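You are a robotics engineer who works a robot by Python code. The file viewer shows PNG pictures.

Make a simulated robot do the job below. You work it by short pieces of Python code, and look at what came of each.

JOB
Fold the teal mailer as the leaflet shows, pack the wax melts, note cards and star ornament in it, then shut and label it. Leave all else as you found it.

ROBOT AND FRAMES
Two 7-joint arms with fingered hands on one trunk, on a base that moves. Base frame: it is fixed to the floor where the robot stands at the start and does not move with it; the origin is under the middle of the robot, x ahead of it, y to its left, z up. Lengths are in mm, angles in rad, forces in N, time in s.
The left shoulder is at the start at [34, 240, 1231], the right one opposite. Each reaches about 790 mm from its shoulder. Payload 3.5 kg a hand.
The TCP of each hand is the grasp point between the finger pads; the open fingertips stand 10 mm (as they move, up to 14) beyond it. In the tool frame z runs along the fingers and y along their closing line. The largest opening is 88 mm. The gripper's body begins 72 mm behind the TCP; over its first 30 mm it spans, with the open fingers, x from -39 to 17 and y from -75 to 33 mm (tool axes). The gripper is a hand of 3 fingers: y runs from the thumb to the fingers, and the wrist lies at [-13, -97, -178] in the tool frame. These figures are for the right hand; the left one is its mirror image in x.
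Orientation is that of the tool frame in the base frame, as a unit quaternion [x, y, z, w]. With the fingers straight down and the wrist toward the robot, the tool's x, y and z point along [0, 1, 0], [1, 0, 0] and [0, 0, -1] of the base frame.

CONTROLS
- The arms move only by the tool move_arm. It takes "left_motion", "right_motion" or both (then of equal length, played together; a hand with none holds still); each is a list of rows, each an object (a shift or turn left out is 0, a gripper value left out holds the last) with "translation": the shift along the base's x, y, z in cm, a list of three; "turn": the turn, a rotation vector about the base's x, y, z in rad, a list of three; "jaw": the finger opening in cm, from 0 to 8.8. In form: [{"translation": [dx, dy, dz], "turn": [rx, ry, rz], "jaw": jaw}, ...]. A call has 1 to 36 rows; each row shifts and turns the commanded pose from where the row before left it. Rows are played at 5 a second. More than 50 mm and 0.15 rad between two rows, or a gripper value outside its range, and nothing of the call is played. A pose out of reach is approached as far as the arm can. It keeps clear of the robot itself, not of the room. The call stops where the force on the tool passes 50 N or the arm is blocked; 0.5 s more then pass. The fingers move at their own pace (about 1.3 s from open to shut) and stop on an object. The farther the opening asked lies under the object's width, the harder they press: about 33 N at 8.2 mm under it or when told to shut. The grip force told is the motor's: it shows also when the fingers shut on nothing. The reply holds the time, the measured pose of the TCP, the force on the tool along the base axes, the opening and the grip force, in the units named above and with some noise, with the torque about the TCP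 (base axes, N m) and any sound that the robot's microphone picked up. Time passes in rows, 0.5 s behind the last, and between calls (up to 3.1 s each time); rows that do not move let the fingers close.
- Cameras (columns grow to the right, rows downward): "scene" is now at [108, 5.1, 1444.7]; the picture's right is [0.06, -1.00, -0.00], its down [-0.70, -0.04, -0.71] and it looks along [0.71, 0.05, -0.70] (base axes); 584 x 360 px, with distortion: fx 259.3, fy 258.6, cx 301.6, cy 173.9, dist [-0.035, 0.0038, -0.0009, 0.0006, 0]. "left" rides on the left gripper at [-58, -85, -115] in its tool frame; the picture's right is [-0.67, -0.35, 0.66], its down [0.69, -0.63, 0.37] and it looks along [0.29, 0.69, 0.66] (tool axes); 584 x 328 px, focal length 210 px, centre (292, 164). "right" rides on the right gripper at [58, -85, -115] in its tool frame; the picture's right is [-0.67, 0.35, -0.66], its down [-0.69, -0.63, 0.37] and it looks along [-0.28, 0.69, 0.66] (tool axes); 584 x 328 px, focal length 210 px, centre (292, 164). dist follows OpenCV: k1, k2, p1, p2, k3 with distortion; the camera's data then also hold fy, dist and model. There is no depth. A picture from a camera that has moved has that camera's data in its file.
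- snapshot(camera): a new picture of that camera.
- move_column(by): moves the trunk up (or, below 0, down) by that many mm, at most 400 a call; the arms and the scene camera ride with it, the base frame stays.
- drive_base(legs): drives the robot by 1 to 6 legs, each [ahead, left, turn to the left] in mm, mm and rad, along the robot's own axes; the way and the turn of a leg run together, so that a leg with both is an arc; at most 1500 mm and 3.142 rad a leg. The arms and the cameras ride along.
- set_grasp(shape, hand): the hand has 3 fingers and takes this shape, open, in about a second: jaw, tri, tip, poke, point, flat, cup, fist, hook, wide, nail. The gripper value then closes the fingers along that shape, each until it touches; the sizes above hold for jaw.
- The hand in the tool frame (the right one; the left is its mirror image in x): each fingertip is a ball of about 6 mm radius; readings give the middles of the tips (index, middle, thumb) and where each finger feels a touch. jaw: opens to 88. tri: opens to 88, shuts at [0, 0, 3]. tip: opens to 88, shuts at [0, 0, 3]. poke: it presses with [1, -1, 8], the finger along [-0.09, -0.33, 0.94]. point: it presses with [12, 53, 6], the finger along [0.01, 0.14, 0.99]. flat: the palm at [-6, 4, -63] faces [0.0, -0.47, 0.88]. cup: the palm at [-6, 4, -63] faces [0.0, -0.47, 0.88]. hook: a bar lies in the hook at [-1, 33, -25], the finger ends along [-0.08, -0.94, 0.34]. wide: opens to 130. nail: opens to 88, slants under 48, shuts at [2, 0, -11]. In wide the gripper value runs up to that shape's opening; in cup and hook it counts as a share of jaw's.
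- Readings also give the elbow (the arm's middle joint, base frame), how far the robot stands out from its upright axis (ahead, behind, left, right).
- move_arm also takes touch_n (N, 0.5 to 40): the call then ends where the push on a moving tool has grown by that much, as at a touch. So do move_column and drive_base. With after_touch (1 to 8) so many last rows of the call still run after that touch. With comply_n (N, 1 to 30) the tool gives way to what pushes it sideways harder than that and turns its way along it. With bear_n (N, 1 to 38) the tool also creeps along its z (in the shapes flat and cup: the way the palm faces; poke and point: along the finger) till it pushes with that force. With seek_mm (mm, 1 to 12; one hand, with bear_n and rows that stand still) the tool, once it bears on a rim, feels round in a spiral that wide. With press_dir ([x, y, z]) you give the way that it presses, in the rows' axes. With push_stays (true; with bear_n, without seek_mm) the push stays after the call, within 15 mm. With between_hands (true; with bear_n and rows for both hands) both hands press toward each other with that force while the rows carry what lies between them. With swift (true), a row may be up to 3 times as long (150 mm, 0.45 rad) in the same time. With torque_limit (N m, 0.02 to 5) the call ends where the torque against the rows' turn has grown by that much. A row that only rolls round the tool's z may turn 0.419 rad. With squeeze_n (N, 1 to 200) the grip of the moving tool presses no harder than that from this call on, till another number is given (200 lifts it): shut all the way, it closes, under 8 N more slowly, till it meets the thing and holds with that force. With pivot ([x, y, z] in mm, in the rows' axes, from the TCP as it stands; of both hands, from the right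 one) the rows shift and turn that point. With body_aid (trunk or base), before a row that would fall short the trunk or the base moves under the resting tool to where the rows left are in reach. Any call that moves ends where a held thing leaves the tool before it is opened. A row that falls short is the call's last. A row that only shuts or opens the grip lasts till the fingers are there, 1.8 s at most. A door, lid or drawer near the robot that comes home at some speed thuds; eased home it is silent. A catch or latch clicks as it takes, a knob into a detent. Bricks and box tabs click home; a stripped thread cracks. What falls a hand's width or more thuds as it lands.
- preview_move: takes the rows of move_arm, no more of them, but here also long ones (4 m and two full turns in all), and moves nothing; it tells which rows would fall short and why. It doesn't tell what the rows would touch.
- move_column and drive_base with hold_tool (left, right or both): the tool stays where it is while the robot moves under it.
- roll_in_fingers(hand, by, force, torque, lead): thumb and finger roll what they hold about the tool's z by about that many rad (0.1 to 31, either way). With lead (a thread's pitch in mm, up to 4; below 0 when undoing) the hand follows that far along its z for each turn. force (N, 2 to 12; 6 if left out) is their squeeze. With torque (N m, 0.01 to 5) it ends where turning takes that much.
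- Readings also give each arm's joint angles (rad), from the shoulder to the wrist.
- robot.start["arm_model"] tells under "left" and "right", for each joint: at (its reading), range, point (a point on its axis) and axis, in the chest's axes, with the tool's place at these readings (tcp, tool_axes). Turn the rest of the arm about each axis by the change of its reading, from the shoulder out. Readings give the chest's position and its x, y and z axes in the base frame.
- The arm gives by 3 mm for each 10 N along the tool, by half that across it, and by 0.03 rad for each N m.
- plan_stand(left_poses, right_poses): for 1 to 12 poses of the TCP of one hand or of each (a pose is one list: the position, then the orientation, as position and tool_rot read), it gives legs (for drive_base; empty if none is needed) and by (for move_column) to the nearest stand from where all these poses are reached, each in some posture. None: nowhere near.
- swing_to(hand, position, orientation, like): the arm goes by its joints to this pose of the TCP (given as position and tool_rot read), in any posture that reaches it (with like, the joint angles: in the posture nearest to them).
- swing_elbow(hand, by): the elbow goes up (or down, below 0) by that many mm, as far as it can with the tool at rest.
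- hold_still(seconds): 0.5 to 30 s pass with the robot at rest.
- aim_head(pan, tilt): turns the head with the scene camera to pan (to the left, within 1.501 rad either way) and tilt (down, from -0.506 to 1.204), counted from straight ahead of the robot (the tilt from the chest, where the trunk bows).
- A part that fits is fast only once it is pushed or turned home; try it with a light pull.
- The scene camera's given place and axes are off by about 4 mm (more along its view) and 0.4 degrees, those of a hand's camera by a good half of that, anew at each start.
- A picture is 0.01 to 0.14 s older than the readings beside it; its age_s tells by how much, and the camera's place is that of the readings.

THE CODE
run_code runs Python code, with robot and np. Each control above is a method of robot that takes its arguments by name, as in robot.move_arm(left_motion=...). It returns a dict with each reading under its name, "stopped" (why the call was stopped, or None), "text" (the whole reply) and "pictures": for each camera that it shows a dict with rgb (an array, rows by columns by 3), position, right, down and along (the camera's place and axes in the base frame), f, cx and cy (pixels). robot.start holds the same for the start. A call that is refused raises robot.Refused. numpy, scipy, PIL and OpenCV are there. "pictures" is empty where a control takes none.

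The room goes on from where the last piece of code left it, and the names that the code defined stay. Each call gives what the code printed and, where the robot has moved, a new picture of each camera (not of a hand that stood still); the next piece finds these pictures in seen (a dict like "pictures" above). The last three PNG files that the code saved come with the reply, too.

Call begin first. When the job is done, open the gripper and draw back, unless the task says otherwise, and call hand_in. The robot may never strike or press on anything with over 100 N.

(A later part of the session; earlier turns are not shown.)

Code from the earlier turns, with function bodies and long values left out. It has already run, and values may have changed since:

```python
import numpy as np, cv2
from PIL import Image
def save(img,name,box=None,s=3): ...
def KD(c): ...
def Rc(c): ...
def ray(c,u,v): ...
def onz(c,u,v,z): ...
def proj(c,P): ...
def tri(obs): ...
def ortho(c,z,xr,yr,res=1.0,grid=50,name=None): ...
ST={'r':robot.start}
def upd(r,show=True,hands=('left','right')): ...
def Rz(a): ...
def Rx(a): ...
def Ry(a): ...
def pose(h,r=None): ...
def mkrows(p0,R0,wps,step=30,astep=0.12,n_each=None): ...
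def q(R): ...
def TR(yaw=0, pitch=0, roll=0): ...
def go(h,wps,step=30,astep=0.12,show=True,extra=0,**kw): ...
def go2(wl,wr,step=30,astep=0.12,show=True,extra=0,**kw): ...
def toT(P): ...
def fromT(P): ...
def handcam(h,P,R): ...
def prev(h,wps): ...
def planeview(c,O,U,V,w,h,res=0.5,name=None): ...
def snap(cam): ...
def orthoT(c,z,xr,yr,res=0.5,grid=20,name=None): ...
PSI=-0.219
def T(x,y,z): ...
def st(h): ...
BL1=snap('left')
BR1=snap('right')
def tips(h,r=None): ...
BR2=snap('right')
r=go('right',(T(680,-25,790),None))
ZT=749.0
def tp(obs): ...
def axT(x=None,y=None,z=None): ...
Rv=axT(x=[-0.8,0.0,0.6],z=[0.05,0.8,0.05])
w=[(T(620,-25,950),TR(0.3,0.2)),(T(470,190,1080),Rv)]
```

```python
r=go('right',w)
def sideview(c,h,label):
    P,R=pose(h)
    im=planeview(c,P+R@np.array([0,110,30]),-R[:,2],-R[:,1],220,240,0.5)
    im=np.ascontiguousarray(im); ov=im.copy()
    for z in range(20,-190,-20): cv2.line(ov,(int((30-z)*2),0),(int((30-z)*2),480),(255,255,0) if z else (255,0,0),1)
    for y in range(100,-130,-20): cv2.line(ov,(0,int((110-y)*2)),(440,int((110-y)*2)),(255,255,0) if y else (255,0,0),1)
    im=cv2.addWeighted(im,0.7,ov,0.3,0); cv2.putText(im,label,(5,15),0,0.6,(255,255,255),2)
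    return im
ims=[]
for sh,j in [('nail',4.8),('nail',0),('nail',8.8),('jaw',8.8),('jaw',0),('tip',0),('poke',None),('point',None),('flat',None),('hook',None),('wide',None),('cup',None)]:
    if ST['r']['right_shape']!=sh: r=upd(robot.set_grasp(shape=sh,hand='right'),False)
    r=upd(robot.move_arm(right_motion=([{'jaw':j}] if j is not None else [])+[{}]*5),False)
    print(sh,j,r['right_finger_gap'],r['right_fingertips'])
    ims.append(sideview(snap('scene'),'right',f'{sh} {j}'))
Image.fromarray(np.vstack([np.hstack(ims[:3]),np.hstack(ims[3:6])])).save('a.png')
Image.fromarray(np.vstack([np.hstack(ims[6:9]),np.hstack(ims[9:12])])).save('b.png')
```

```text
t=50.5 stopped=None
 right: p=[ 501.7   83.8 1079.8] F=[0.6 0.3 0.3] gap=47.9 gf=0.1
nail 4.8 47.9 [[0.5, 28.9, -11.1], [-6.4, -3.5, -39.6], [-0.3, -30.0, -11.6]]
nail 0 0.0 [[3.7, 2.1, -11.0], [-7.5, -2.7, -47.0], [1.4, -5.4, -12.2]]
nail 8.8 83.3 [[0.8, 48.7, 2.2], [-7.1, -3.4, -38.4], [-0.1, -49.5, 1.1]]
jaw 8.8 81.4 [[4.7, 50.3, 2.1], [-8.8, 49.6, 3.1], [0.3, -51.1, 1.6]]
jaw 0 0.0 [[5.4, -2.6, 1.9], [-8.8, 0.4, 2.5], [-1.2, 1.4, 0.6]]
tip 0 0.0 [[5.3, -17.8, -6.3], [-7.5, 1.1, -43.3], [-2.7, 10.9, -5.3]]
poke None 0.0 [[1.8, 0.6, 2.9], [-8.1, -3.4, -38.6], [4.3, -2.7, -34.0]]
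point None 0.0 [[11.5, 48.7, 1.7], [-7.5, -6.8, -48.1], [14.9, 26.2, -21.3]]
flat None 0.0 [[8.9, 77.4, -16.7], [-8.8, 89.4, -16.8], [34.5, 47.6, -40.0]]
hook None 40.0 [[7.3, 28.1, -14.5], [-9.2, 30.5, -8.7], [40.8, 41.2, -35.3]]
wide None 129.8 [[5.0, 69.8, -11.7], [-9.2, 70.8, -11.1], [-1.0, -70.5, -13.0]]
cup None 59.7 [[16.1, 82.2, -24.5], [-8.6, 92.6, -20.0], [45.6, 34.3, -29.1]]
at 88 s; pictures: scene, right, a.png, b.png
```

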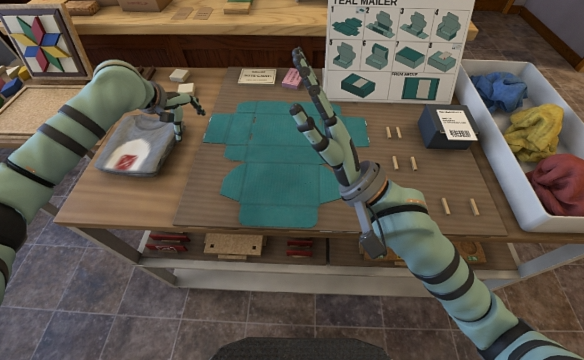

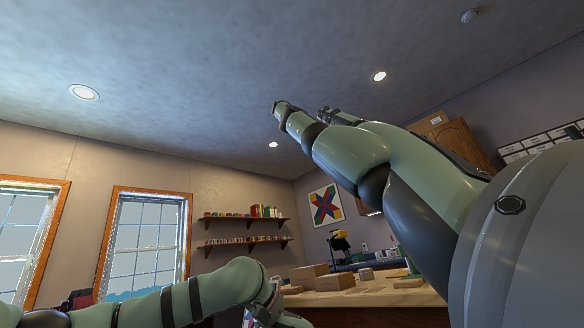

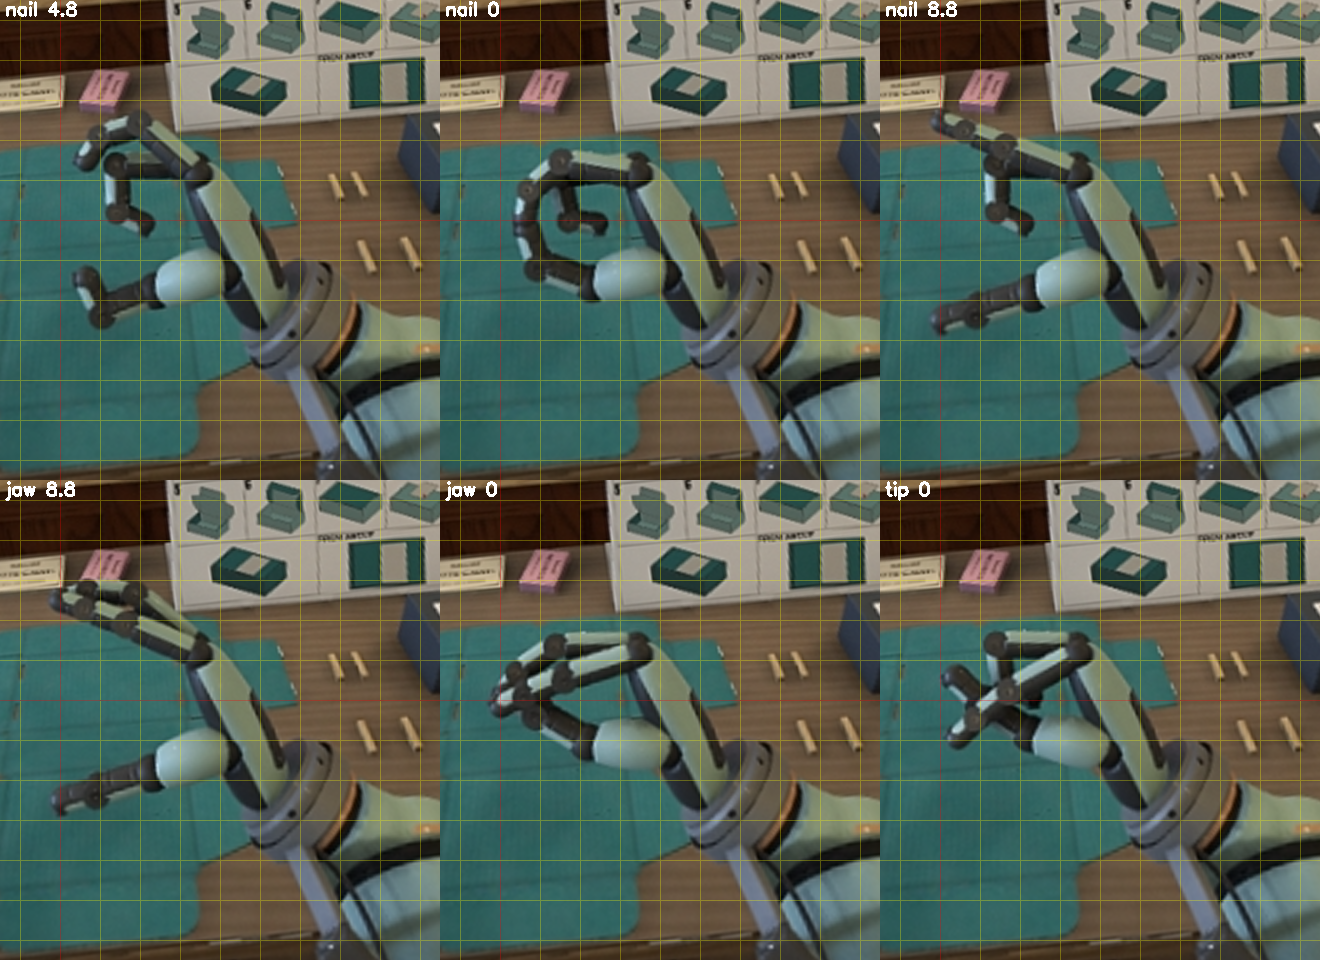

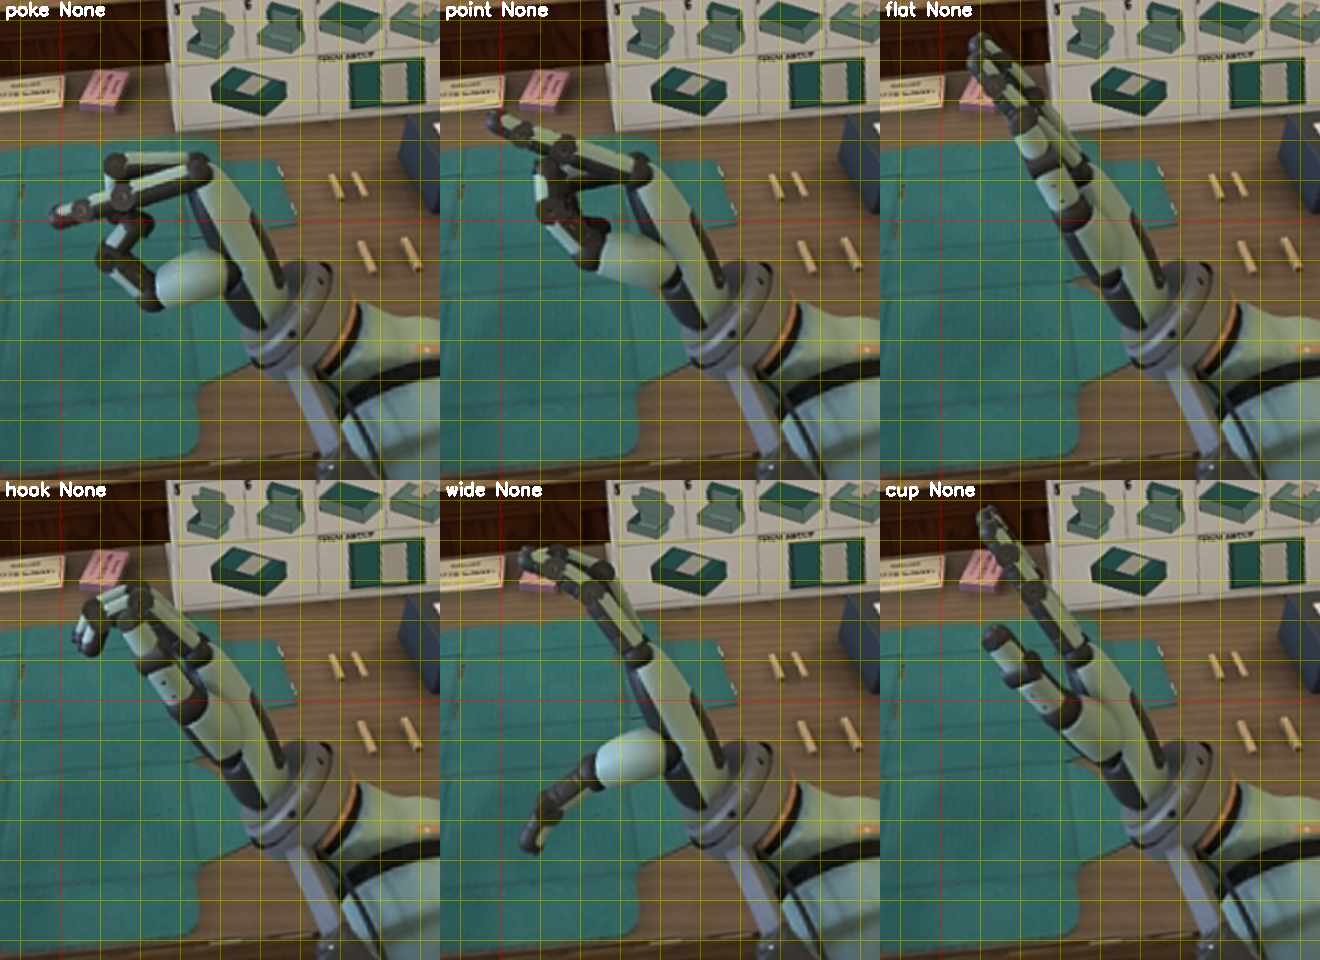

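```python
r=upd(robot.set_grasp(shape='jaw',hand='right'),False)
r=go('right',[(T(520,0,1060),TR(0.5,0.3)),(T(480,-220,1000),TR(0,0))])
r=go('left',[(T(600,520,950),TR(0)),(T(460,600,1000),TR(0,0))])
S5=snap('scene')
orthoT(S5,749,(440,1200),(-450,850),0.95,50,'a.png');
print(toT([106.3,115,0]),ST['r']['stands out'])
```

```text
t=90.5 stopped=None
 right: p=[ 505.6    7.2 1072.6] F=[-1.   0.1 -0.4] gap=85.9 gf=0.1
t=93.8 stopped=None
 left: p=[580.1 485.7 999.4] F=[-0.5 -0.1 -0.9] gap=87.8 gf=0.1
[ 78.777 135.347   0.   ] [462.0, 261.0, 605.0, 305.0]
at 94 s; pictures: scene, right, left, a.png
```

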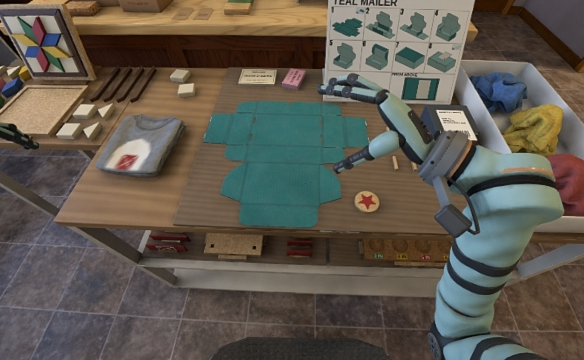

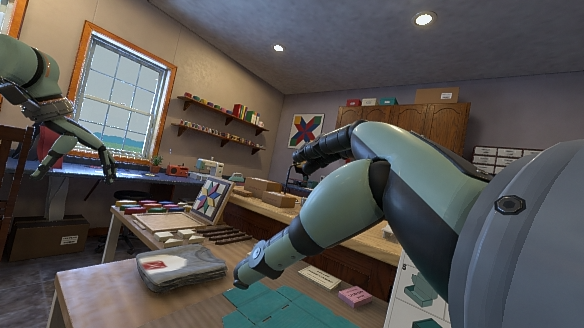

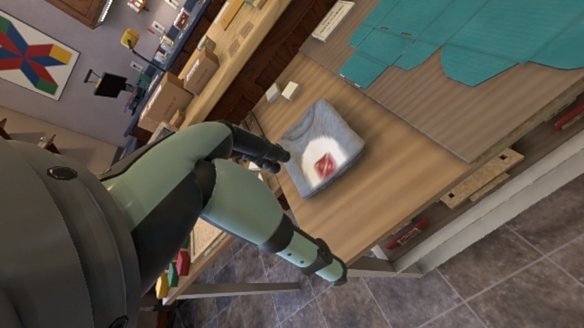

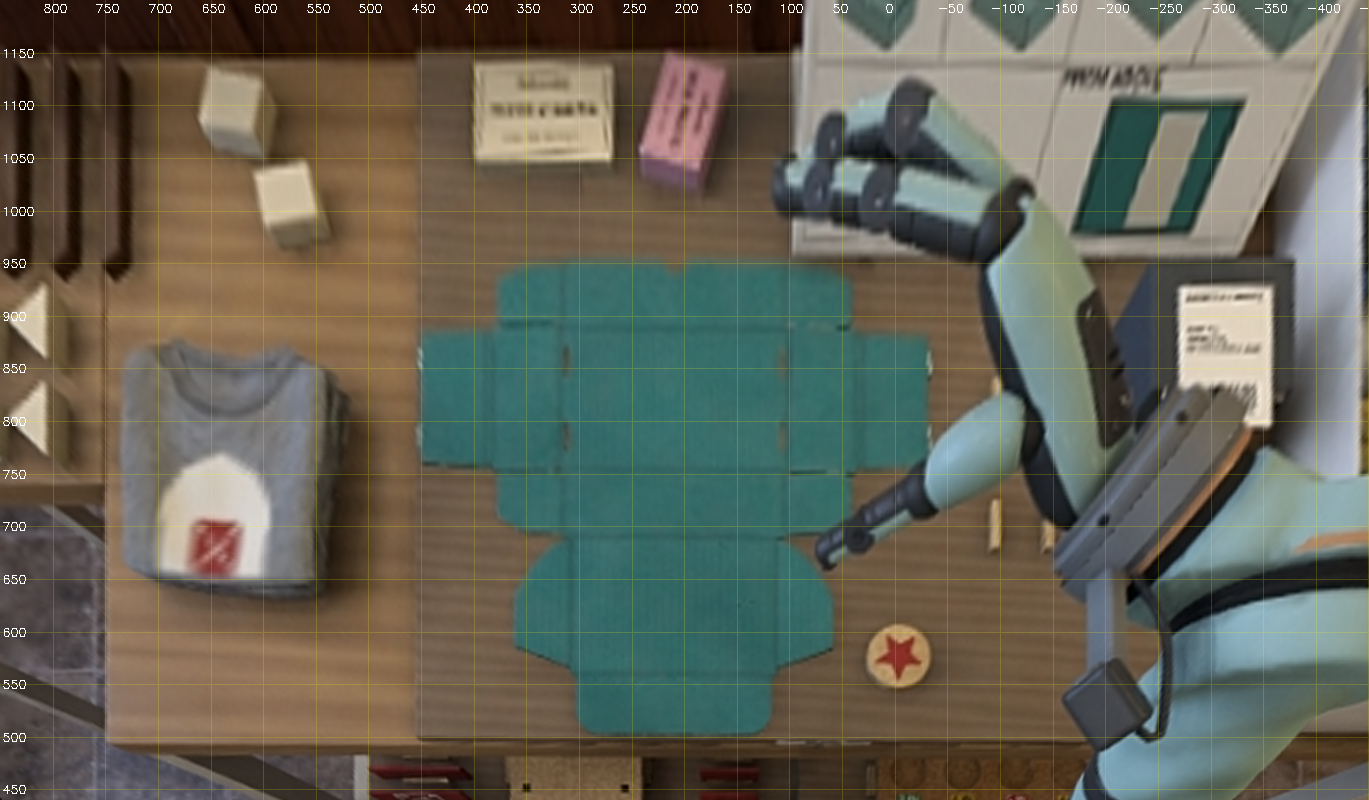

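```python
STD=('t:','left_position','left_tool_rot','left_wrist_force','left_moment','left_finger_gap','left_gripper_force','left_shape','left_fingertips','left_joint angles','left_elbow','right_position','right_tool_rot','right_wrist_force','right_moment','right_finger_gap','right_gripper_force','right_shape','right_fingertips','right_joint angles','right_elbow','trunk travel','robot x','stands out','chest ','head pan')
def upd(r,show=True,hands=('left','right')):
    ST['r']=r
    ex=[l for l in r['text'].split('\n') if not l.startswith(STD) and 'joints allow' not in l]
    if show:
        s=f"t={r.get('t')}"
        for h in hands:
            P,R=pose(h,r)
            s+=f"\n {h}: T={toT(P).round(1)} F={toT(r[h+'_wrist_force']).round(1)} gap={r[h+'_finger_gap']} gf={r[h+'_gripper_force']} elbow={toT(r[h+'_elbow']).round()}"
        print(s)
        for l in ex: print('  >',l)
    else:
        for l in ex:
            if 'mean force' not in l and '_touch' not in l: print('  >',l)
    return r
print(ST['r']['right_joint angles'],ST['r']['left_joint angles'])
print(prev('right',(T(480,-220,1000),TR(0,0))))
```

```text
[0.489, 0.093, 0.002, 2.513, 1.295, -1.429, 0.768] [-0.293, 1.403, 0.824, 2.138, 1.899, -1.583, 0.824]
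right hand would fall short: row 1 (row 1: joint 4 at its end (1 is at the shoulder); short by 342.0 mm and 1.257 rad; another posture of the arm reaches the last pose; with body_aid the robot looks for a place from which the rows are in reach)
right fingertips at the last pose, as now bent (base frame): [[471.0, -326.0, 998.0], [468.0, -339.0, 997.0], [372.0, -309.0, 999.0]]
at 94 s; pictures: scene
```

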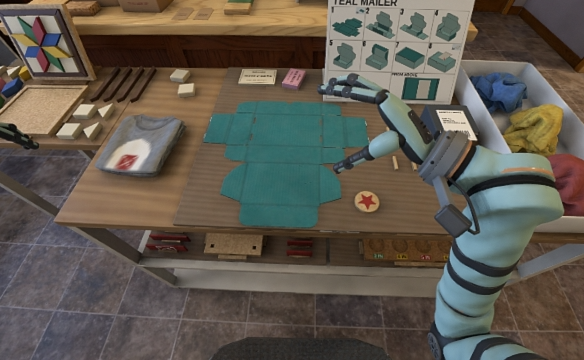

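```python
w=[(T(620,-20,980),TR(0.5,0.3)),(T(600,-40,870),TR(0,0))]
print(prev('right',w))
r=go('right',w)
print(r['right_joint angles'])
c=snap('right'); STR1=c
orthoT(c,757,(480,680),(-120,120),0.25,20,'a.png');
```

```text
every row is in reach
right fingertips at the last pose, as now bent (base frame): [[627.0, -176.0, 868.0], [624.0, -190.0, 867.0], [528.0, -159.0, 869.0]]
t=96.9
 right: T=[599.1 -40.  868.2] F=[ 0.3  0.2 -0.1] gap=85.9 gf=0.1 elbow=[ 333. -223.  885.]
[0.663, 0.571, -0.278, 2.11, 1.155, -2.206, 1.454]
at 97 s; pictures: scene, right, a.png
```

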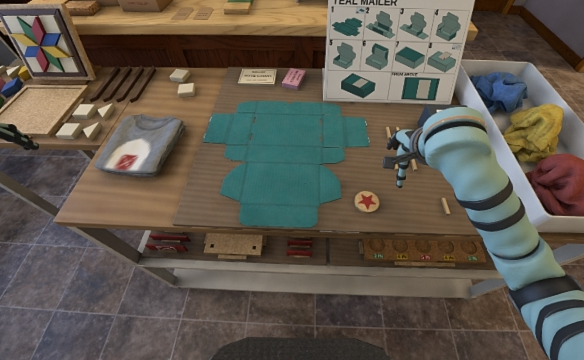

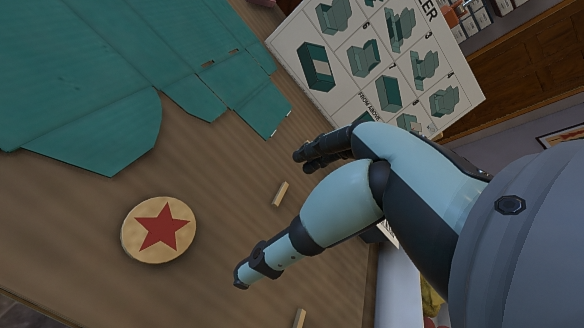

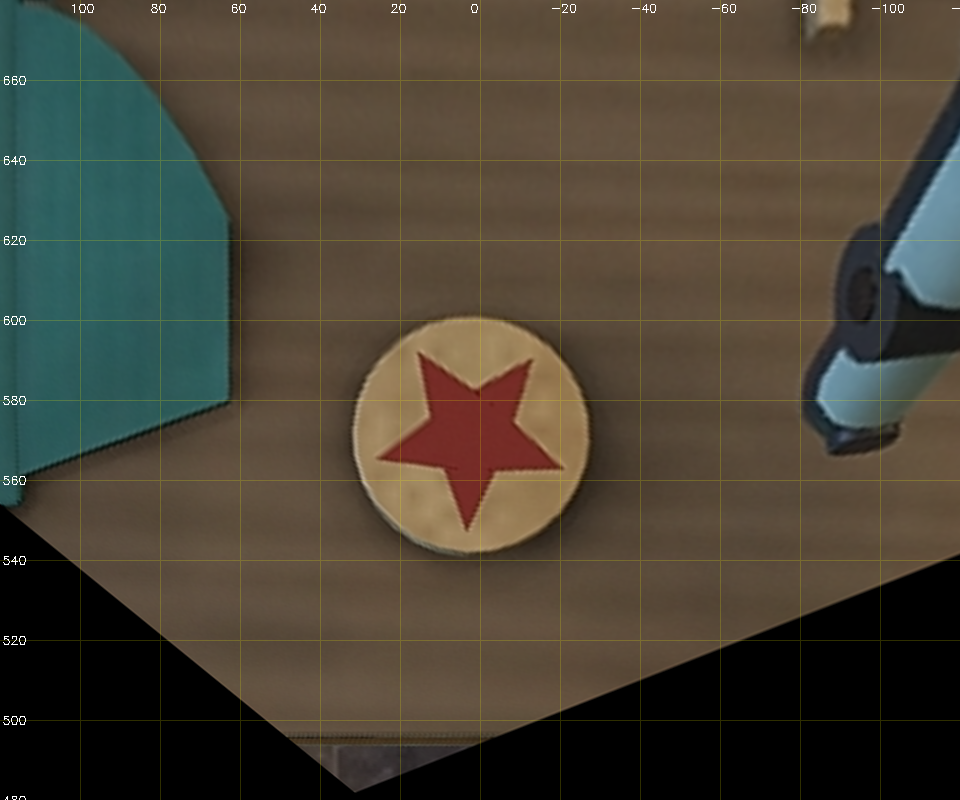

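```python
r=go('right',[(T(571.5,3.5,800),TR(0),84)],extra=2)
r=go('right',[(T(571.5,3.5,760),None)],step=8,touch_n=4)
print(tips('right'))
save(snap('right')['rgb'],'a.png',(150,100,420,328),4)
```

```text
t=97.9
 right: T=[571.7   3.8 801.5] F=[0.1 0.5 0.5] gap=83.8 gf=0.1 elbow=[ 304. -209.  857.]
  > left_mean force: [-0.12, 0.16, 0.36]
  > right_mean force: [-0.05, 0.1, -0.49]
t=99.9
 right: T=[571.3   3.4 761.3] F=[0.  0.8 0. ] gap=83.8 gf=0.1 elbow=[ 289. -214.  852.]
[[619.122   8.669 758.704]
 [619.612  -5.731 758.379]
 [523.719   3.741 758.207]]
at 100 s; pictures: scene, right, a.png
```

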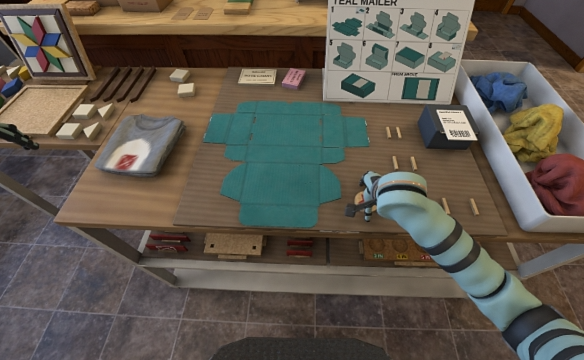

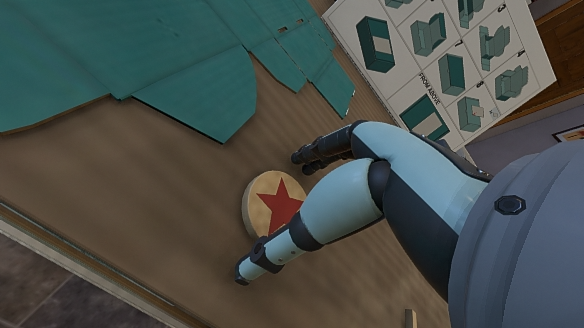

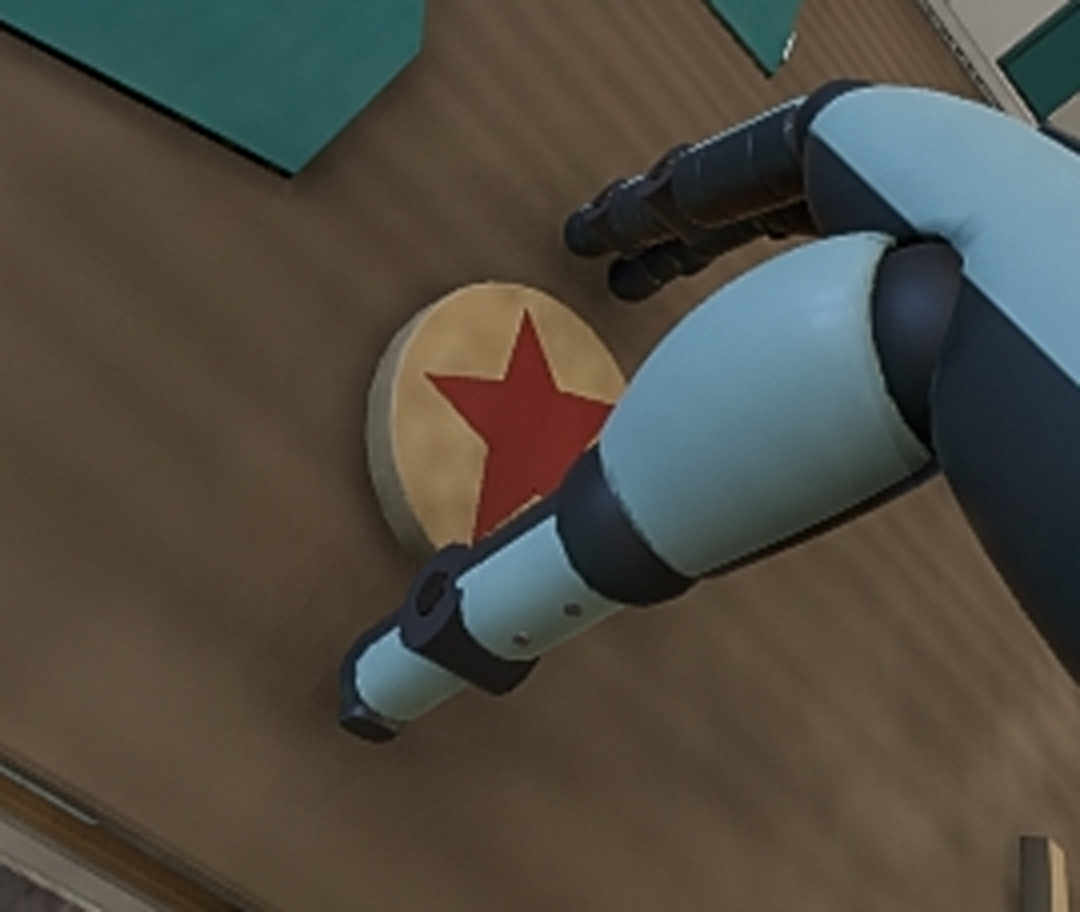

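```python
c=seen['right']
a=proj(STR1,T(592,15.5,757))[0]; print('star top',tp([(STR1,*a),(c,150+426/4,100+372/4)]))
r=go('right',[(T(571.5,4,759.5),None)])
r=upd(robot.move_arm(right_motion=[{'jaw':0},{},{},{}],squeeze_n=8),True,('right',))
r=go('right',[(T(571.5,4,790),None)],step=8,extra=2)
```

```text
star top (array([604.7,  10.7, 707.2]), array([5.9, 5.9]))
t=100.5
 right: T=[573.3   3.  758.6] F=[-0.  -0.4  0.8] gap=83.8 gf=0.0 elbow=[ 289. -214.  852.]
t=102.5
 right: T=[573.3   3.  758.6] F=[-0.   0.6 -0.3] gap=51.0 gf=7.8 elbow=[ 289. -214.  852.]
  > left_mean force: [0.0, -0.01, 0.11]
  > right_mean force: [-0.03, 0.1, 0.09]
  > right_touch: [[4.3, 25.5, 4.1], [-7.8, 27.1, 2.7], [-0.6, -29.8, 2.7]]
t=103.8
 right: T=[571.3   4.7 790.3] F=[-0.4 -0.3 -0.2] gap=51.1 gf=8.0 elbow=[ 299. -206.  853.]
  > left_mean force: [0.1, -0.45, -0.11]
  > right_mean force: [-0.22, 0.02, 0.19]
  > right_touch: [[2.8, 25.0, 3.8], [-8.0, 25.4, 3.6], [-1.2, -30.8, 3.4]]
at 104 s; pictures: scene, right
```

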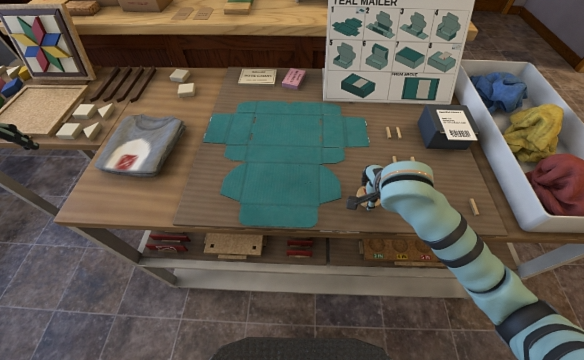

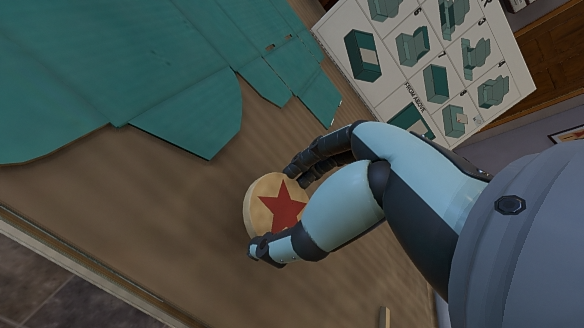

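```python
r=go('right',[(T(571.5,-115,790),None)],step=20)
r=go('right',[(T(571.5,-115,757),None)],step=5,touch_n=2)
r=upd(robot.move_arm(right_motion=[{'jaw':8.2},{},{}]),True,('right',))
r=go('right',[(T(571.5,-115,860),None)],step=20)
```

```text
t=105.5
 right: T=[ 570.7 -115.1  790.4] F=[ 0.1  0.1 -0.7] gap=50.8 gf=8.1 elbow=[ 248. -293.  887.]
  > right_touch: [[2.8, 25.1, 4.6], [-7.4, 25.7, 2.7], [-1.5, -31.1, 3.3]]
  > stopped in row 7 (right hand): the force on the tool changed by as much as was asked; the commanded pose now lies on the row's line, as far along as the tool got
t=107.6
 right: T=[ 571.4 -114.9  758.8] F=[-0.1  0.2  0. ] gap=49.4 gf=8.0 elbow=[ 240. -287.  879.]
  > right_touch: [[3.8, 24.2, 3.5], [-8.6, 27.5, 4.2], [-0.9, -30.9, 2.9]]
  > stopped in row 7 (right hand): the force on the tool changed by as much as was asked; the commanded pose now lies on the row's line, as far along as the tool got
t=109.4
 right: T=[ 571.3 -115.   758.7] F=[-0.  -0.3  0.7] gap=81.4 gf=0.1 elbow=[ 240. -287.  879.]
  > left_mean force: [0.09, -0.02, -0.01]
  > right_mean force: [0.04, 0.03, 0.41]
t=111.0
 right: T=[ 571.7 -116.   860.4] F=[ 0.1  0.2 -0.2] gap=81.1 gf=0.0 elbow=[ 279. -305.  913.]
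at 111 s; pictures: scene, right
```

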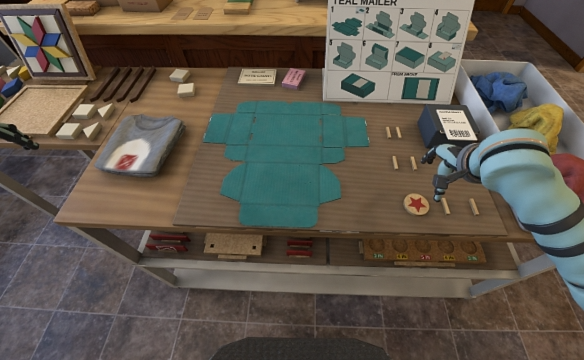

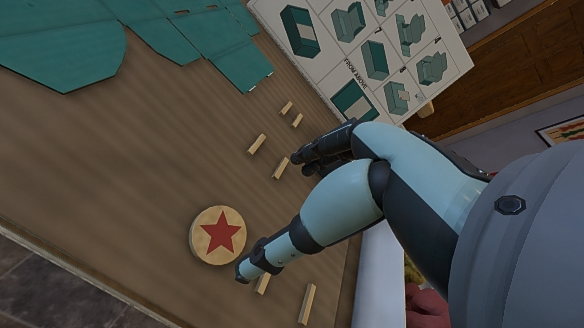

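```python
r=go('right',[(T(571.5,-115,930),None)],step=30,show=False)
r=upd(robot.drive_base(legs=[[55,88,0],[0,0,-0.034]]))
print(r['robot x, y, heading'],toT(r['robot x, y, heading'][:2]+[0]))
print(prev('right',[(T(700,100,900),TR(0)),(T(722,213,800),TR(-0.0)),(T(722,213,760),TR(-0.3)),(T(670,222,760),TR(1.4))]))
print(prev('right',[(T(700,100,900),TR(0)),(T(722,213,800),TR(1.3)),(T(722,213,760),TR(1.3)),(T(670,222,760),TR(-0.3))]))
```

```text
t=114.2
 left: T=[528.3 675.1 999.8] F=[-0.   0.1  0.1] gap=87.8 gf=0.0 elbow=[ 172.  769. 1072.]
 right: T=[614.6 -41.8 930.2] F=[-0.6  0.9  0.5] gap=81.1 gf=0.1 elbow=[ 351. -236.  960.]
[179.9, 194.2, -0.221] [133.412 228.645   0.   ]
every row is in reach
right fingertips at the last pose, as now bent (base frame): [[714.0, 116.0, 757.0], [729.0, 110.0, 756.0], [684.0, 26.0, 758.0]]
every row is in reach
right fingertips at the last pose, as now bent (base frame): [[746.0, 52.0, 757.0], [738.0, 39.0, 756.0], [660.0, 94.0, 758.0]]
at 114 s; pictures: scene, right, left
```

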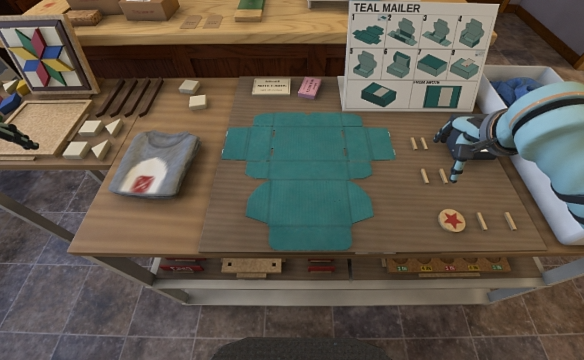

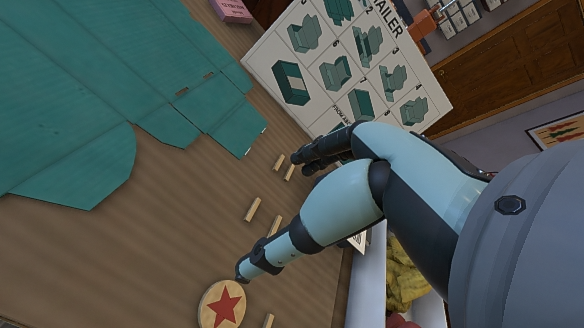

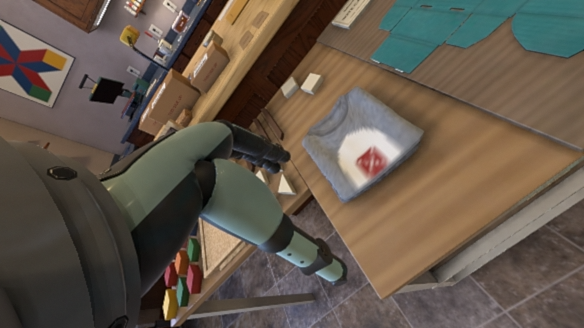

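```python
def H(R=np.eye(3),t=(0,0,0)):
    M=np.eye(4);M[:3,:3]=R;M[:3,3]=t;return M
BOX=dict(x=815.5,y=213.,yaw=np.pi,z=ZT+1)
ANG=dict(front=0,back=0,lid=0,tuck=0,eFL=0,eFR=0,eBL=0,eBR=0,sL=0,sR=0,r1L=0,r1R=0,r2L=0,r2R=0,fL=0,fR=0)
def child(M,t,yaw,ang): # child frame: x outward, y along hinge, z inner-face normal
    return M@H(Rz(yaw),t)@H(Ry(-np.radians(ang)))
def panels(box=None,ang=None):
    b=box or BOX; a=dict(ANG); a.update(ang or {})
    M0=H(Rz(b['yaw']),(b['x'],b['y'],b['z'])); out={}
    rect=lambda L,w0,w1=None:[(0,-w0),(L,-(w1 or w0)),(L,(w1 or w0)),(0,w0)]
    out['base']=(M0,[(-67,-106.5),(67,-106.5),(67,106.5),(-67,106.5)])
    Mf=child(M0,(-67,0,0),np.pi,a['front']); out['front']=(Mf,[(0,-103.5),(63.5,-103.5),(63.5,-11),(52,-5),(52,5),(63.5,11),(63.5,103.5),(0,103.5)])
    Mb=child(M0,(67,0,0),0,a['back']); out['back']=(Mb,rect(64.5,103.5))
    ear=[(3,0),(3,59),(7,63),(45.5,63),(59,38),(61.5,0)]
    for nm,Mw,s in (('eFL',Mf,-1),('eFR',Mf,1),('eBL',Mb,1),('eBR',Mb,-1)):
        out[nm]=(child(Mw,(0,s*103.5,0),s*np.pi/2,a[nm]),[(e,-s*d) for d,e in ear])
    Ml=child(Mb,(64.5,0,0),0,a['lid']); out['lid']=(Ml,rect(131,95.5))
    fl=[(2,0),(3.5,8),(9,19),(18,30),(28,38),(42,47),(58,55),(104,55),(123,0)]
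    for nm,s in (('fL',1),('fR',-1)):
        out[nm]=(child(Ml,(0,s*95.5,0),s*np.pi/2,a[nm]),[(e,-s*d) for d,e in fl])
    out['tuck']=(child(Ml,(131,0,0),0,a['tuck']),[(0,-94),(36,-94),(50,-88),(56,-74),(56,74),(50,88),(36,94),(0,94)])
    for S,s in (('L',1),('R',-1)):
        M1=child(M0,(0,s*106.5,0),s*np.pi/2,a['s'+S]); out['s'+S]=(M1,rect(65,69))
        M2=child(M1,(65,0,0),0,a['r1'+S]); out['r1'+S]=(M2,rect(5.5,65.5))
        M3=child(M2,(5.5,0,0),0,a['r2'+S]); out['r2'+S]=(M3,[(0,-65.5),(61.5,-62.5),(61.5,-46),(64.5,-46),(64.5,-25),(61.5,-25),(61.5,25),(64.5,25),(64.5,46),(61.5,46),(61.5,62.5),(0,65.5)])
    return out
def ppt(nm,x,y,z=0,box=None,ang=None):
    M=panels(box,ang)[nm][0]; return (M@np.array([x,y,z,1.]))[:3]
def overlay(c,name=None,s=3,box=None,ang=None,crop=None,only=None,pts=None):
    im=cv2.resize(c['rgb'],None,fx=s,fy=s,interpolation=cv2.INTER_CUBIC)
    for nm,(M,poly) in panels(box,ang).items():
        if only is not None and nm not in only: continue
        P=np.array([(M@np.array([x,y,0,1.]))[:3] for x,y in poly]); P=np.vstack([P,P[:1]])
        Q=np.vstack([np.linspace(P[i],P[i+1],6) for i in range(len(P)-1)])
        uv=proj(c,Q@Rz(PSI).T)
        for i in range(len(uv)-1):
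            if np.abs(uv[i:i+2]).max()<3000: cv2.line(im,tuple((uv[i]*s*16).astype(int)),tuple((uv[i+1]*s*16).astype(int)),(255,80,200),1,cv2.LINE_AA,4)
    if pts is not None:
        for u in proj(c,np.array(pts)@Rz(PSI).T): cv2.circle(im,tuple((u*s).astype(int)),3,(255,255,0),1)
    if crop: im=im[int(crop[1]*s):int(crop[3]*s),int(crop[0]*s):int(crop[2]*s)]
    if name: Image.fromarray(im).save(name)
    return im
overlay(seen['scene'],'a.png',5,crop=(200,90,420,270)); overlay(seen['right'],'b.png',3,crop=(0,0,330,260));
```

```text
at 114 s; pictures: a.png, b.png
```

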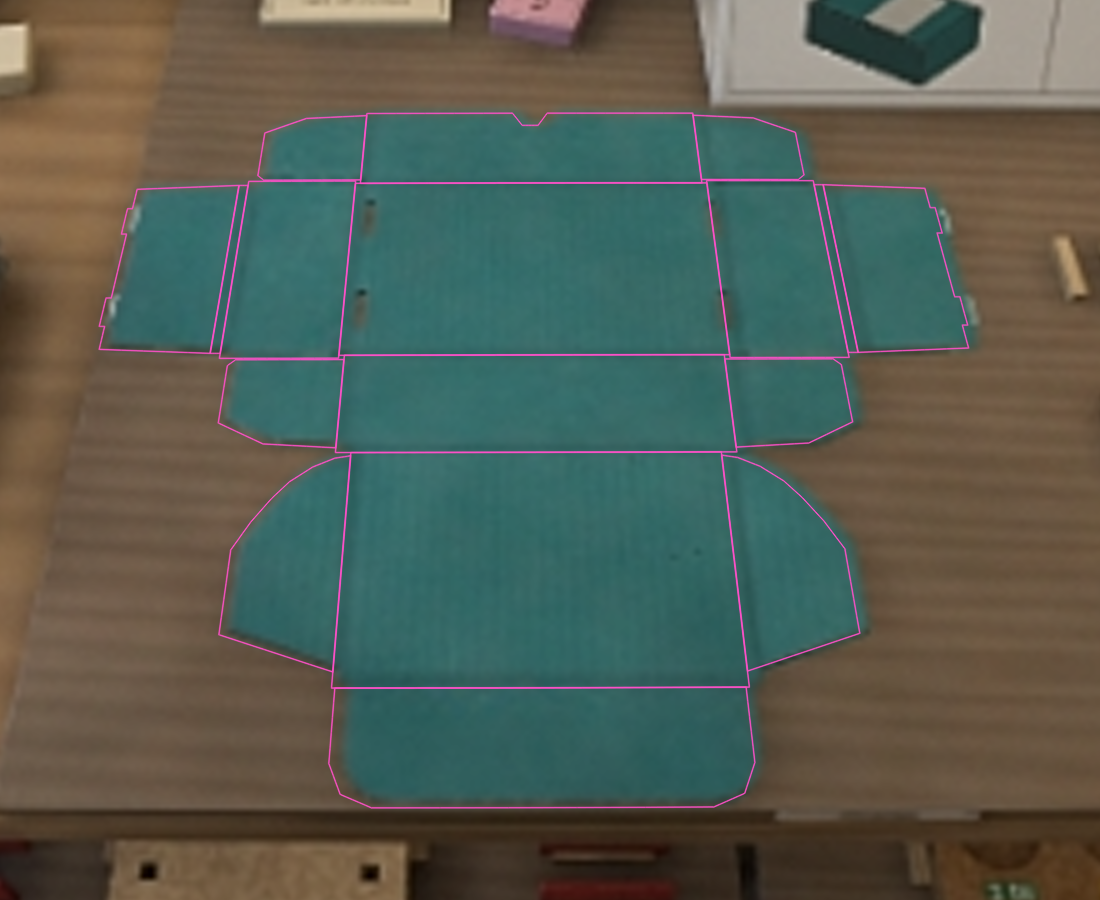

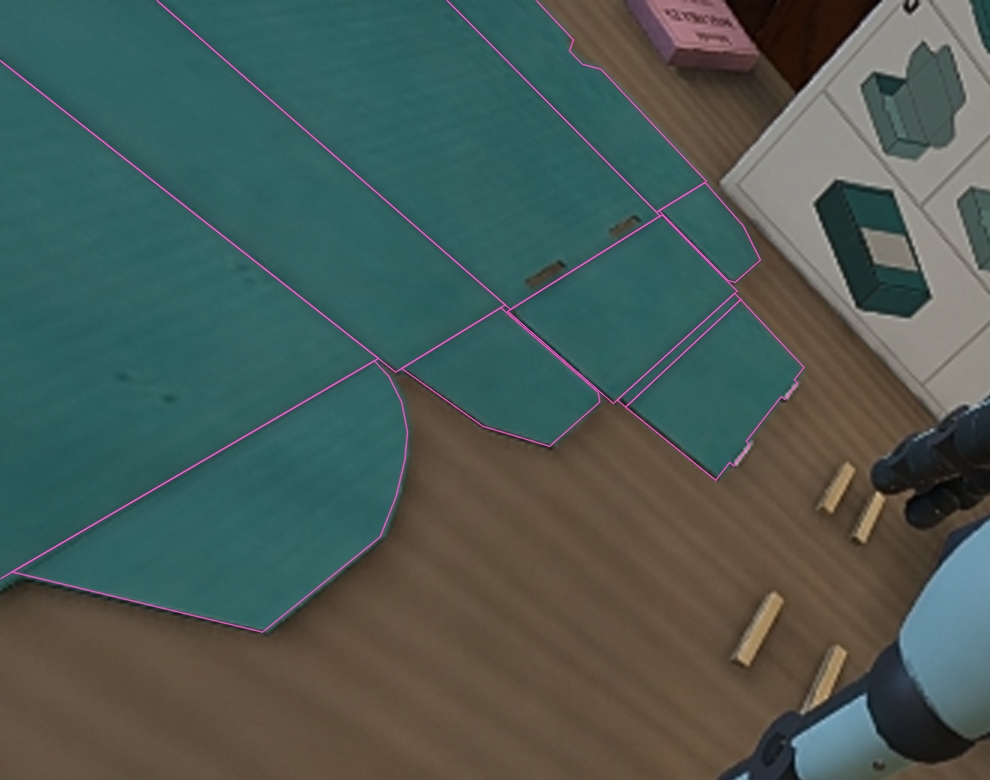

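```python
r=go('right',[(T(700,100,900),TR(0),88),(T(722,213,790),TR(-0.3))])
r=go('right',[(T(722,213,755),None)],step=6,touch_n=3)
def rel(dT,turnT=(0,0,0),n=1,jaw=None):
    row={'translation':list(fromT(dT)/10/n),'turn':list(fromT(turnT)/n)}
    if jaw is not None: row['jaw']=jaw/10
    return [dict(row) for _ in range(n)]
r=upd(robot.move_arm(right_motion=[{}]*3+rel((-55,9,0),n=8),bear_n=7),True,('right',))
```

```text
t=117.1
 right: T=[720.5 213.3 789.7] F=[-0.3  0.3 -0.3] gap=81.9 gf=0.1 elbow=[458.  -0. 924.]
  > stopped in row 6 (right hand): the force on the tool changed by as much as was asked; the commanded pose now lies on the row's line, as far along as the tool got
t=119.1
 right: T=[722.9 210.7 762.4] F=[-0.1 -0.1  0.6] gap=81.9 gf=0.0 elbow=[453.  -5. 916.]
  > stopped in row 6 (right hand): the force on the tool changed by as much as was asked; the commanded pose now lies on the row's line, as far along as the tool got
t=121.7
 right: T=[668.7 221.5 761.3] F=[ 2.6 -0.8  7.4] gap=82.4 gf=0.0 elbow=[422.  -6. 887.]
  > right_touch: [-, [-8.3, 51.4, 9.3], [-0.6, -49.3, 6.8]]
at 122 s; pictures: scene, right
```

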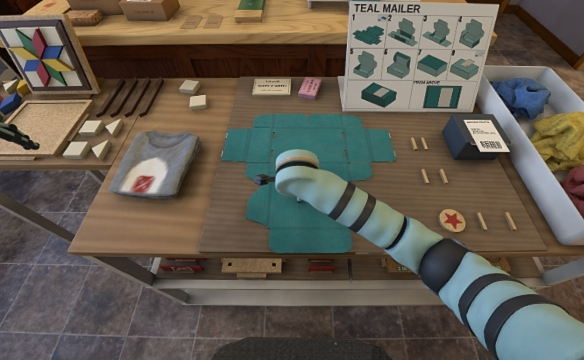

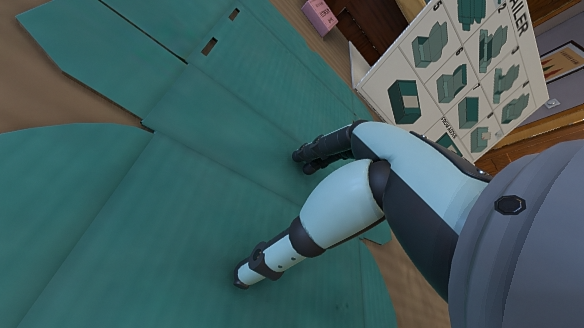

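```python
r=go('right',[(T(668,221,810),None)],step=15,show=False)
r=upd(robot.set_grasp(shape='flat',hand='right'),False)
def at(h,pT,R,off):
    # TCP position (base) that puts the tool point off (right-hand figures) at pT
    off=np.array(off,float)*( [-1,1,1] if h=='left' else [1,1,1])
    return T(*pT)-R@off
FL=(0,83,-17)
R=TR(0.3)
r=go('right',[(at('right',(715,213,785),R,FL),R)])
print(tips('right'))
r=go('right',[(at('right',(715,213,750),R,FL),R)],step=6,touch_n=3)
r=upd(robot.move_arm(right_motion=[{}]*3+rel((-45,7,0),n=8),bear_n=6,press_dir=[0,0,-1]),True,('right',))
print(tips('right'))
```

```text
t=125.4
 right: T=[636.1 190.  768.4] F=[-0.8  0.1 -0.1] gap=0.3 gf=0.1 elbow=[ 411. -104.  898.]
[[708.156 222.161 785.343]
 [724.023 207.388 784.749]
 [671.686 236.641 808.587]]
  > stopped in row 6 (right hand): the force on the tool changed by as much as was asked; the commanded pose now lies on the row's line, as far along as the tool got
t=127.5
 right: T=[636.4 187.9 739.6] F=[-0.3 -0.7  1.5] gap=0.3 gf=0.0 elbow=[ 407. -107.  891.]
  > right_touch: [-, [-8.1, 89.5, -12.5], -]
  > stopped in row 6 (right hand): the force on the tool changed by as much as was asked; the commanded pose now lies on the row's line, as far along as the tool got
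t=130.2
 right: T=[591.3 195.7 736.2] F=[ 2.2 -0.8  7.2] gap=0.3 gf=0.1 elbow=[ 386. -104.  872.]
  > right_touch: [-, [-8.8, 91.3, -14.8], -]
[[665.582 228.782 758.095]
 [679.79  213.741 755.627]
 [626.391 242.298 776.864]]
at 130 s; pictures: scene, right
```

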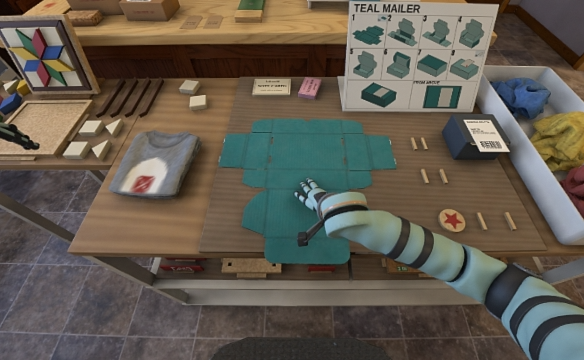

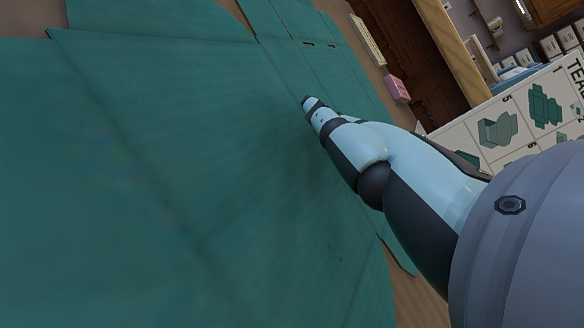

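```python
FM=(-8.8,89.5,-16.8)
r=upd(robot.move_arm(right_motion=rel((0,0,40),n=3)),False)
r=upd(robot.set_grasp(shape='flat',hand='left'),False)
def stroke(C,a0,a1,rad=80,C1=None,n=14,f=5,first=False):
    C=np.array(C,float); C1=C if C1 is None else np.array(C1,float)
    RL,RR=TR(-0.6),TR(0.6)
    d=lambda a: np.array([-np.sin(a),np.cos(a)])*rad
    pl,pr=C+d(a0),C-d(a0)
    if first:
        go2([(at('left',(pl[0],pl[1]+120,860),RL,FM),RL)],[(at('right',(*pr,800),RR,FM),RR)],show=False)
    go2([(at('left',(*pl,775),RL,FM),RL)],[(at('right',(*pr,775),RR,FM),RR)],show=False)
    go2([(at('left',(*pl,759),RL,FM),RL)],[(at('right',(*pr,759),RR,FM),RR)],step=8,show=False)
    rl=[{}]*3;rr=[{}]*3
    for k in range(n):
        b0=a0+(a1-a0)*k/n;b1=a0+(a1-a0)*(k+1)/n;dc=(C1-C)/n
        rl=rl+rel((*(d(b1)-d(b0)+dc),0)); rr=rr+rel((*(d(b0)-d(b1)+dc),0))
    r=upd(robot.move_arm(left_motion=rl,right_motion=rr,bear_n=f,press_dir=[0,0,-1]))
    r=upd(robot.move_arm(left_motion=rel((0,0,30),n=3),right_motion=rel((0,0,30),n=3)),False)
stroke((670,221),-0.52,0.52,first=True)
orthoT(snap('scene'),750,(380,1050),(-200,620),0.7,50,'a.png');
```

```text
t=141.8
 left: T=[553.7 335.  737.5] F=[ 2.8 -1.3  5.5] gap=80.5 gf=0.1 elbow=[324. 640. 884.]
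 right: T=[630.1 107.1 738.8] F=[-2.9  0.1  6.2] gap=0.3 gf=0.1 elbow=[ 377. -187.  916.]
  > left_touch: [-, [8.2, 88.9, -13.1], -]
  > right_touch: [-, [-10.3, 87.9, -11.9], -]
at 143 s; pictures: scene, right, left, a.png
```

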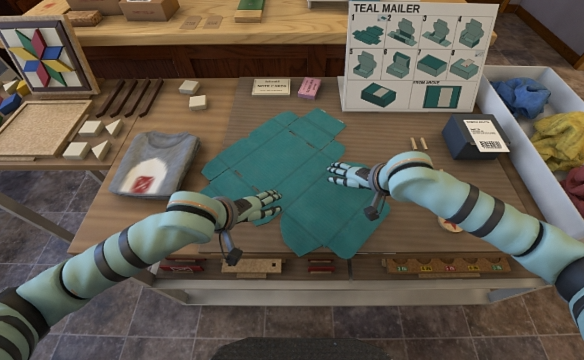

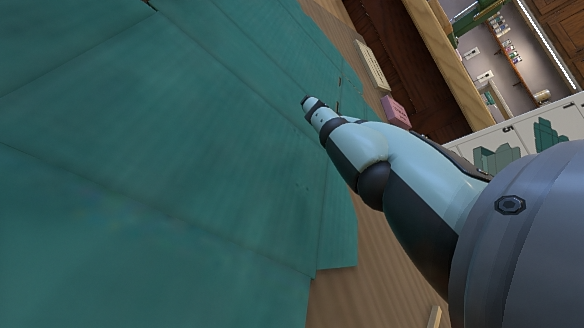

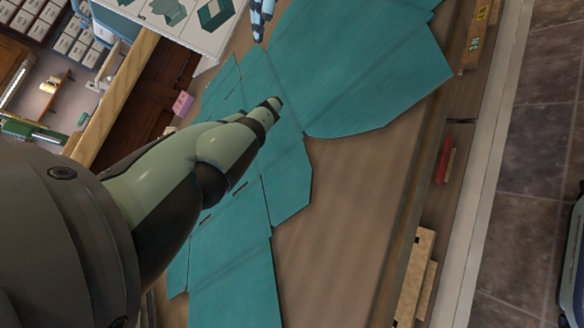

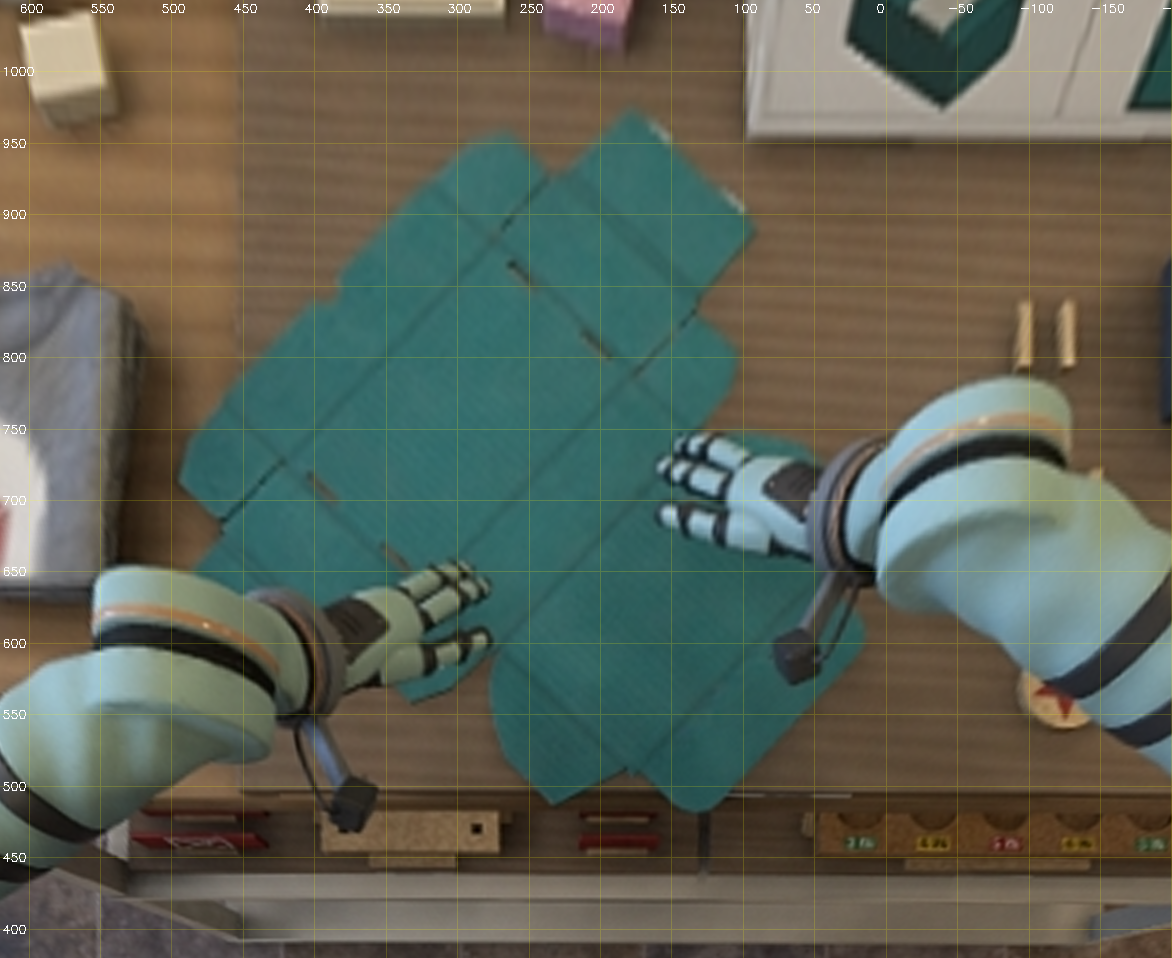

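```python
stroke((680,228),-0.65,0.65,rad=85,C1=(680,224),n=18)
orthoT(snap('scene'),750,(380,1050),(-200,620),0.7,50,'a.png');
```

```text
t=150.8
 left: T=[550.2 333.7 737.2] F=[2.9 0.2 7.2] gap=80.5 gf=0.0 elbow=[318. 637. 877.]
 right: T=[651.7 114.4 739. ] F=[-3.2 -1.5  5.6] gap=0.3 gf=0.1 elbow=[ 390. -171.  921.]
  > left_touch: [-, [9.8, 89.7, -13.0], -]
  > right_touch: [-, [-8.7, 86.1, -10.8], -]
at 152 s; pictures: scene, right, left, a.png
```

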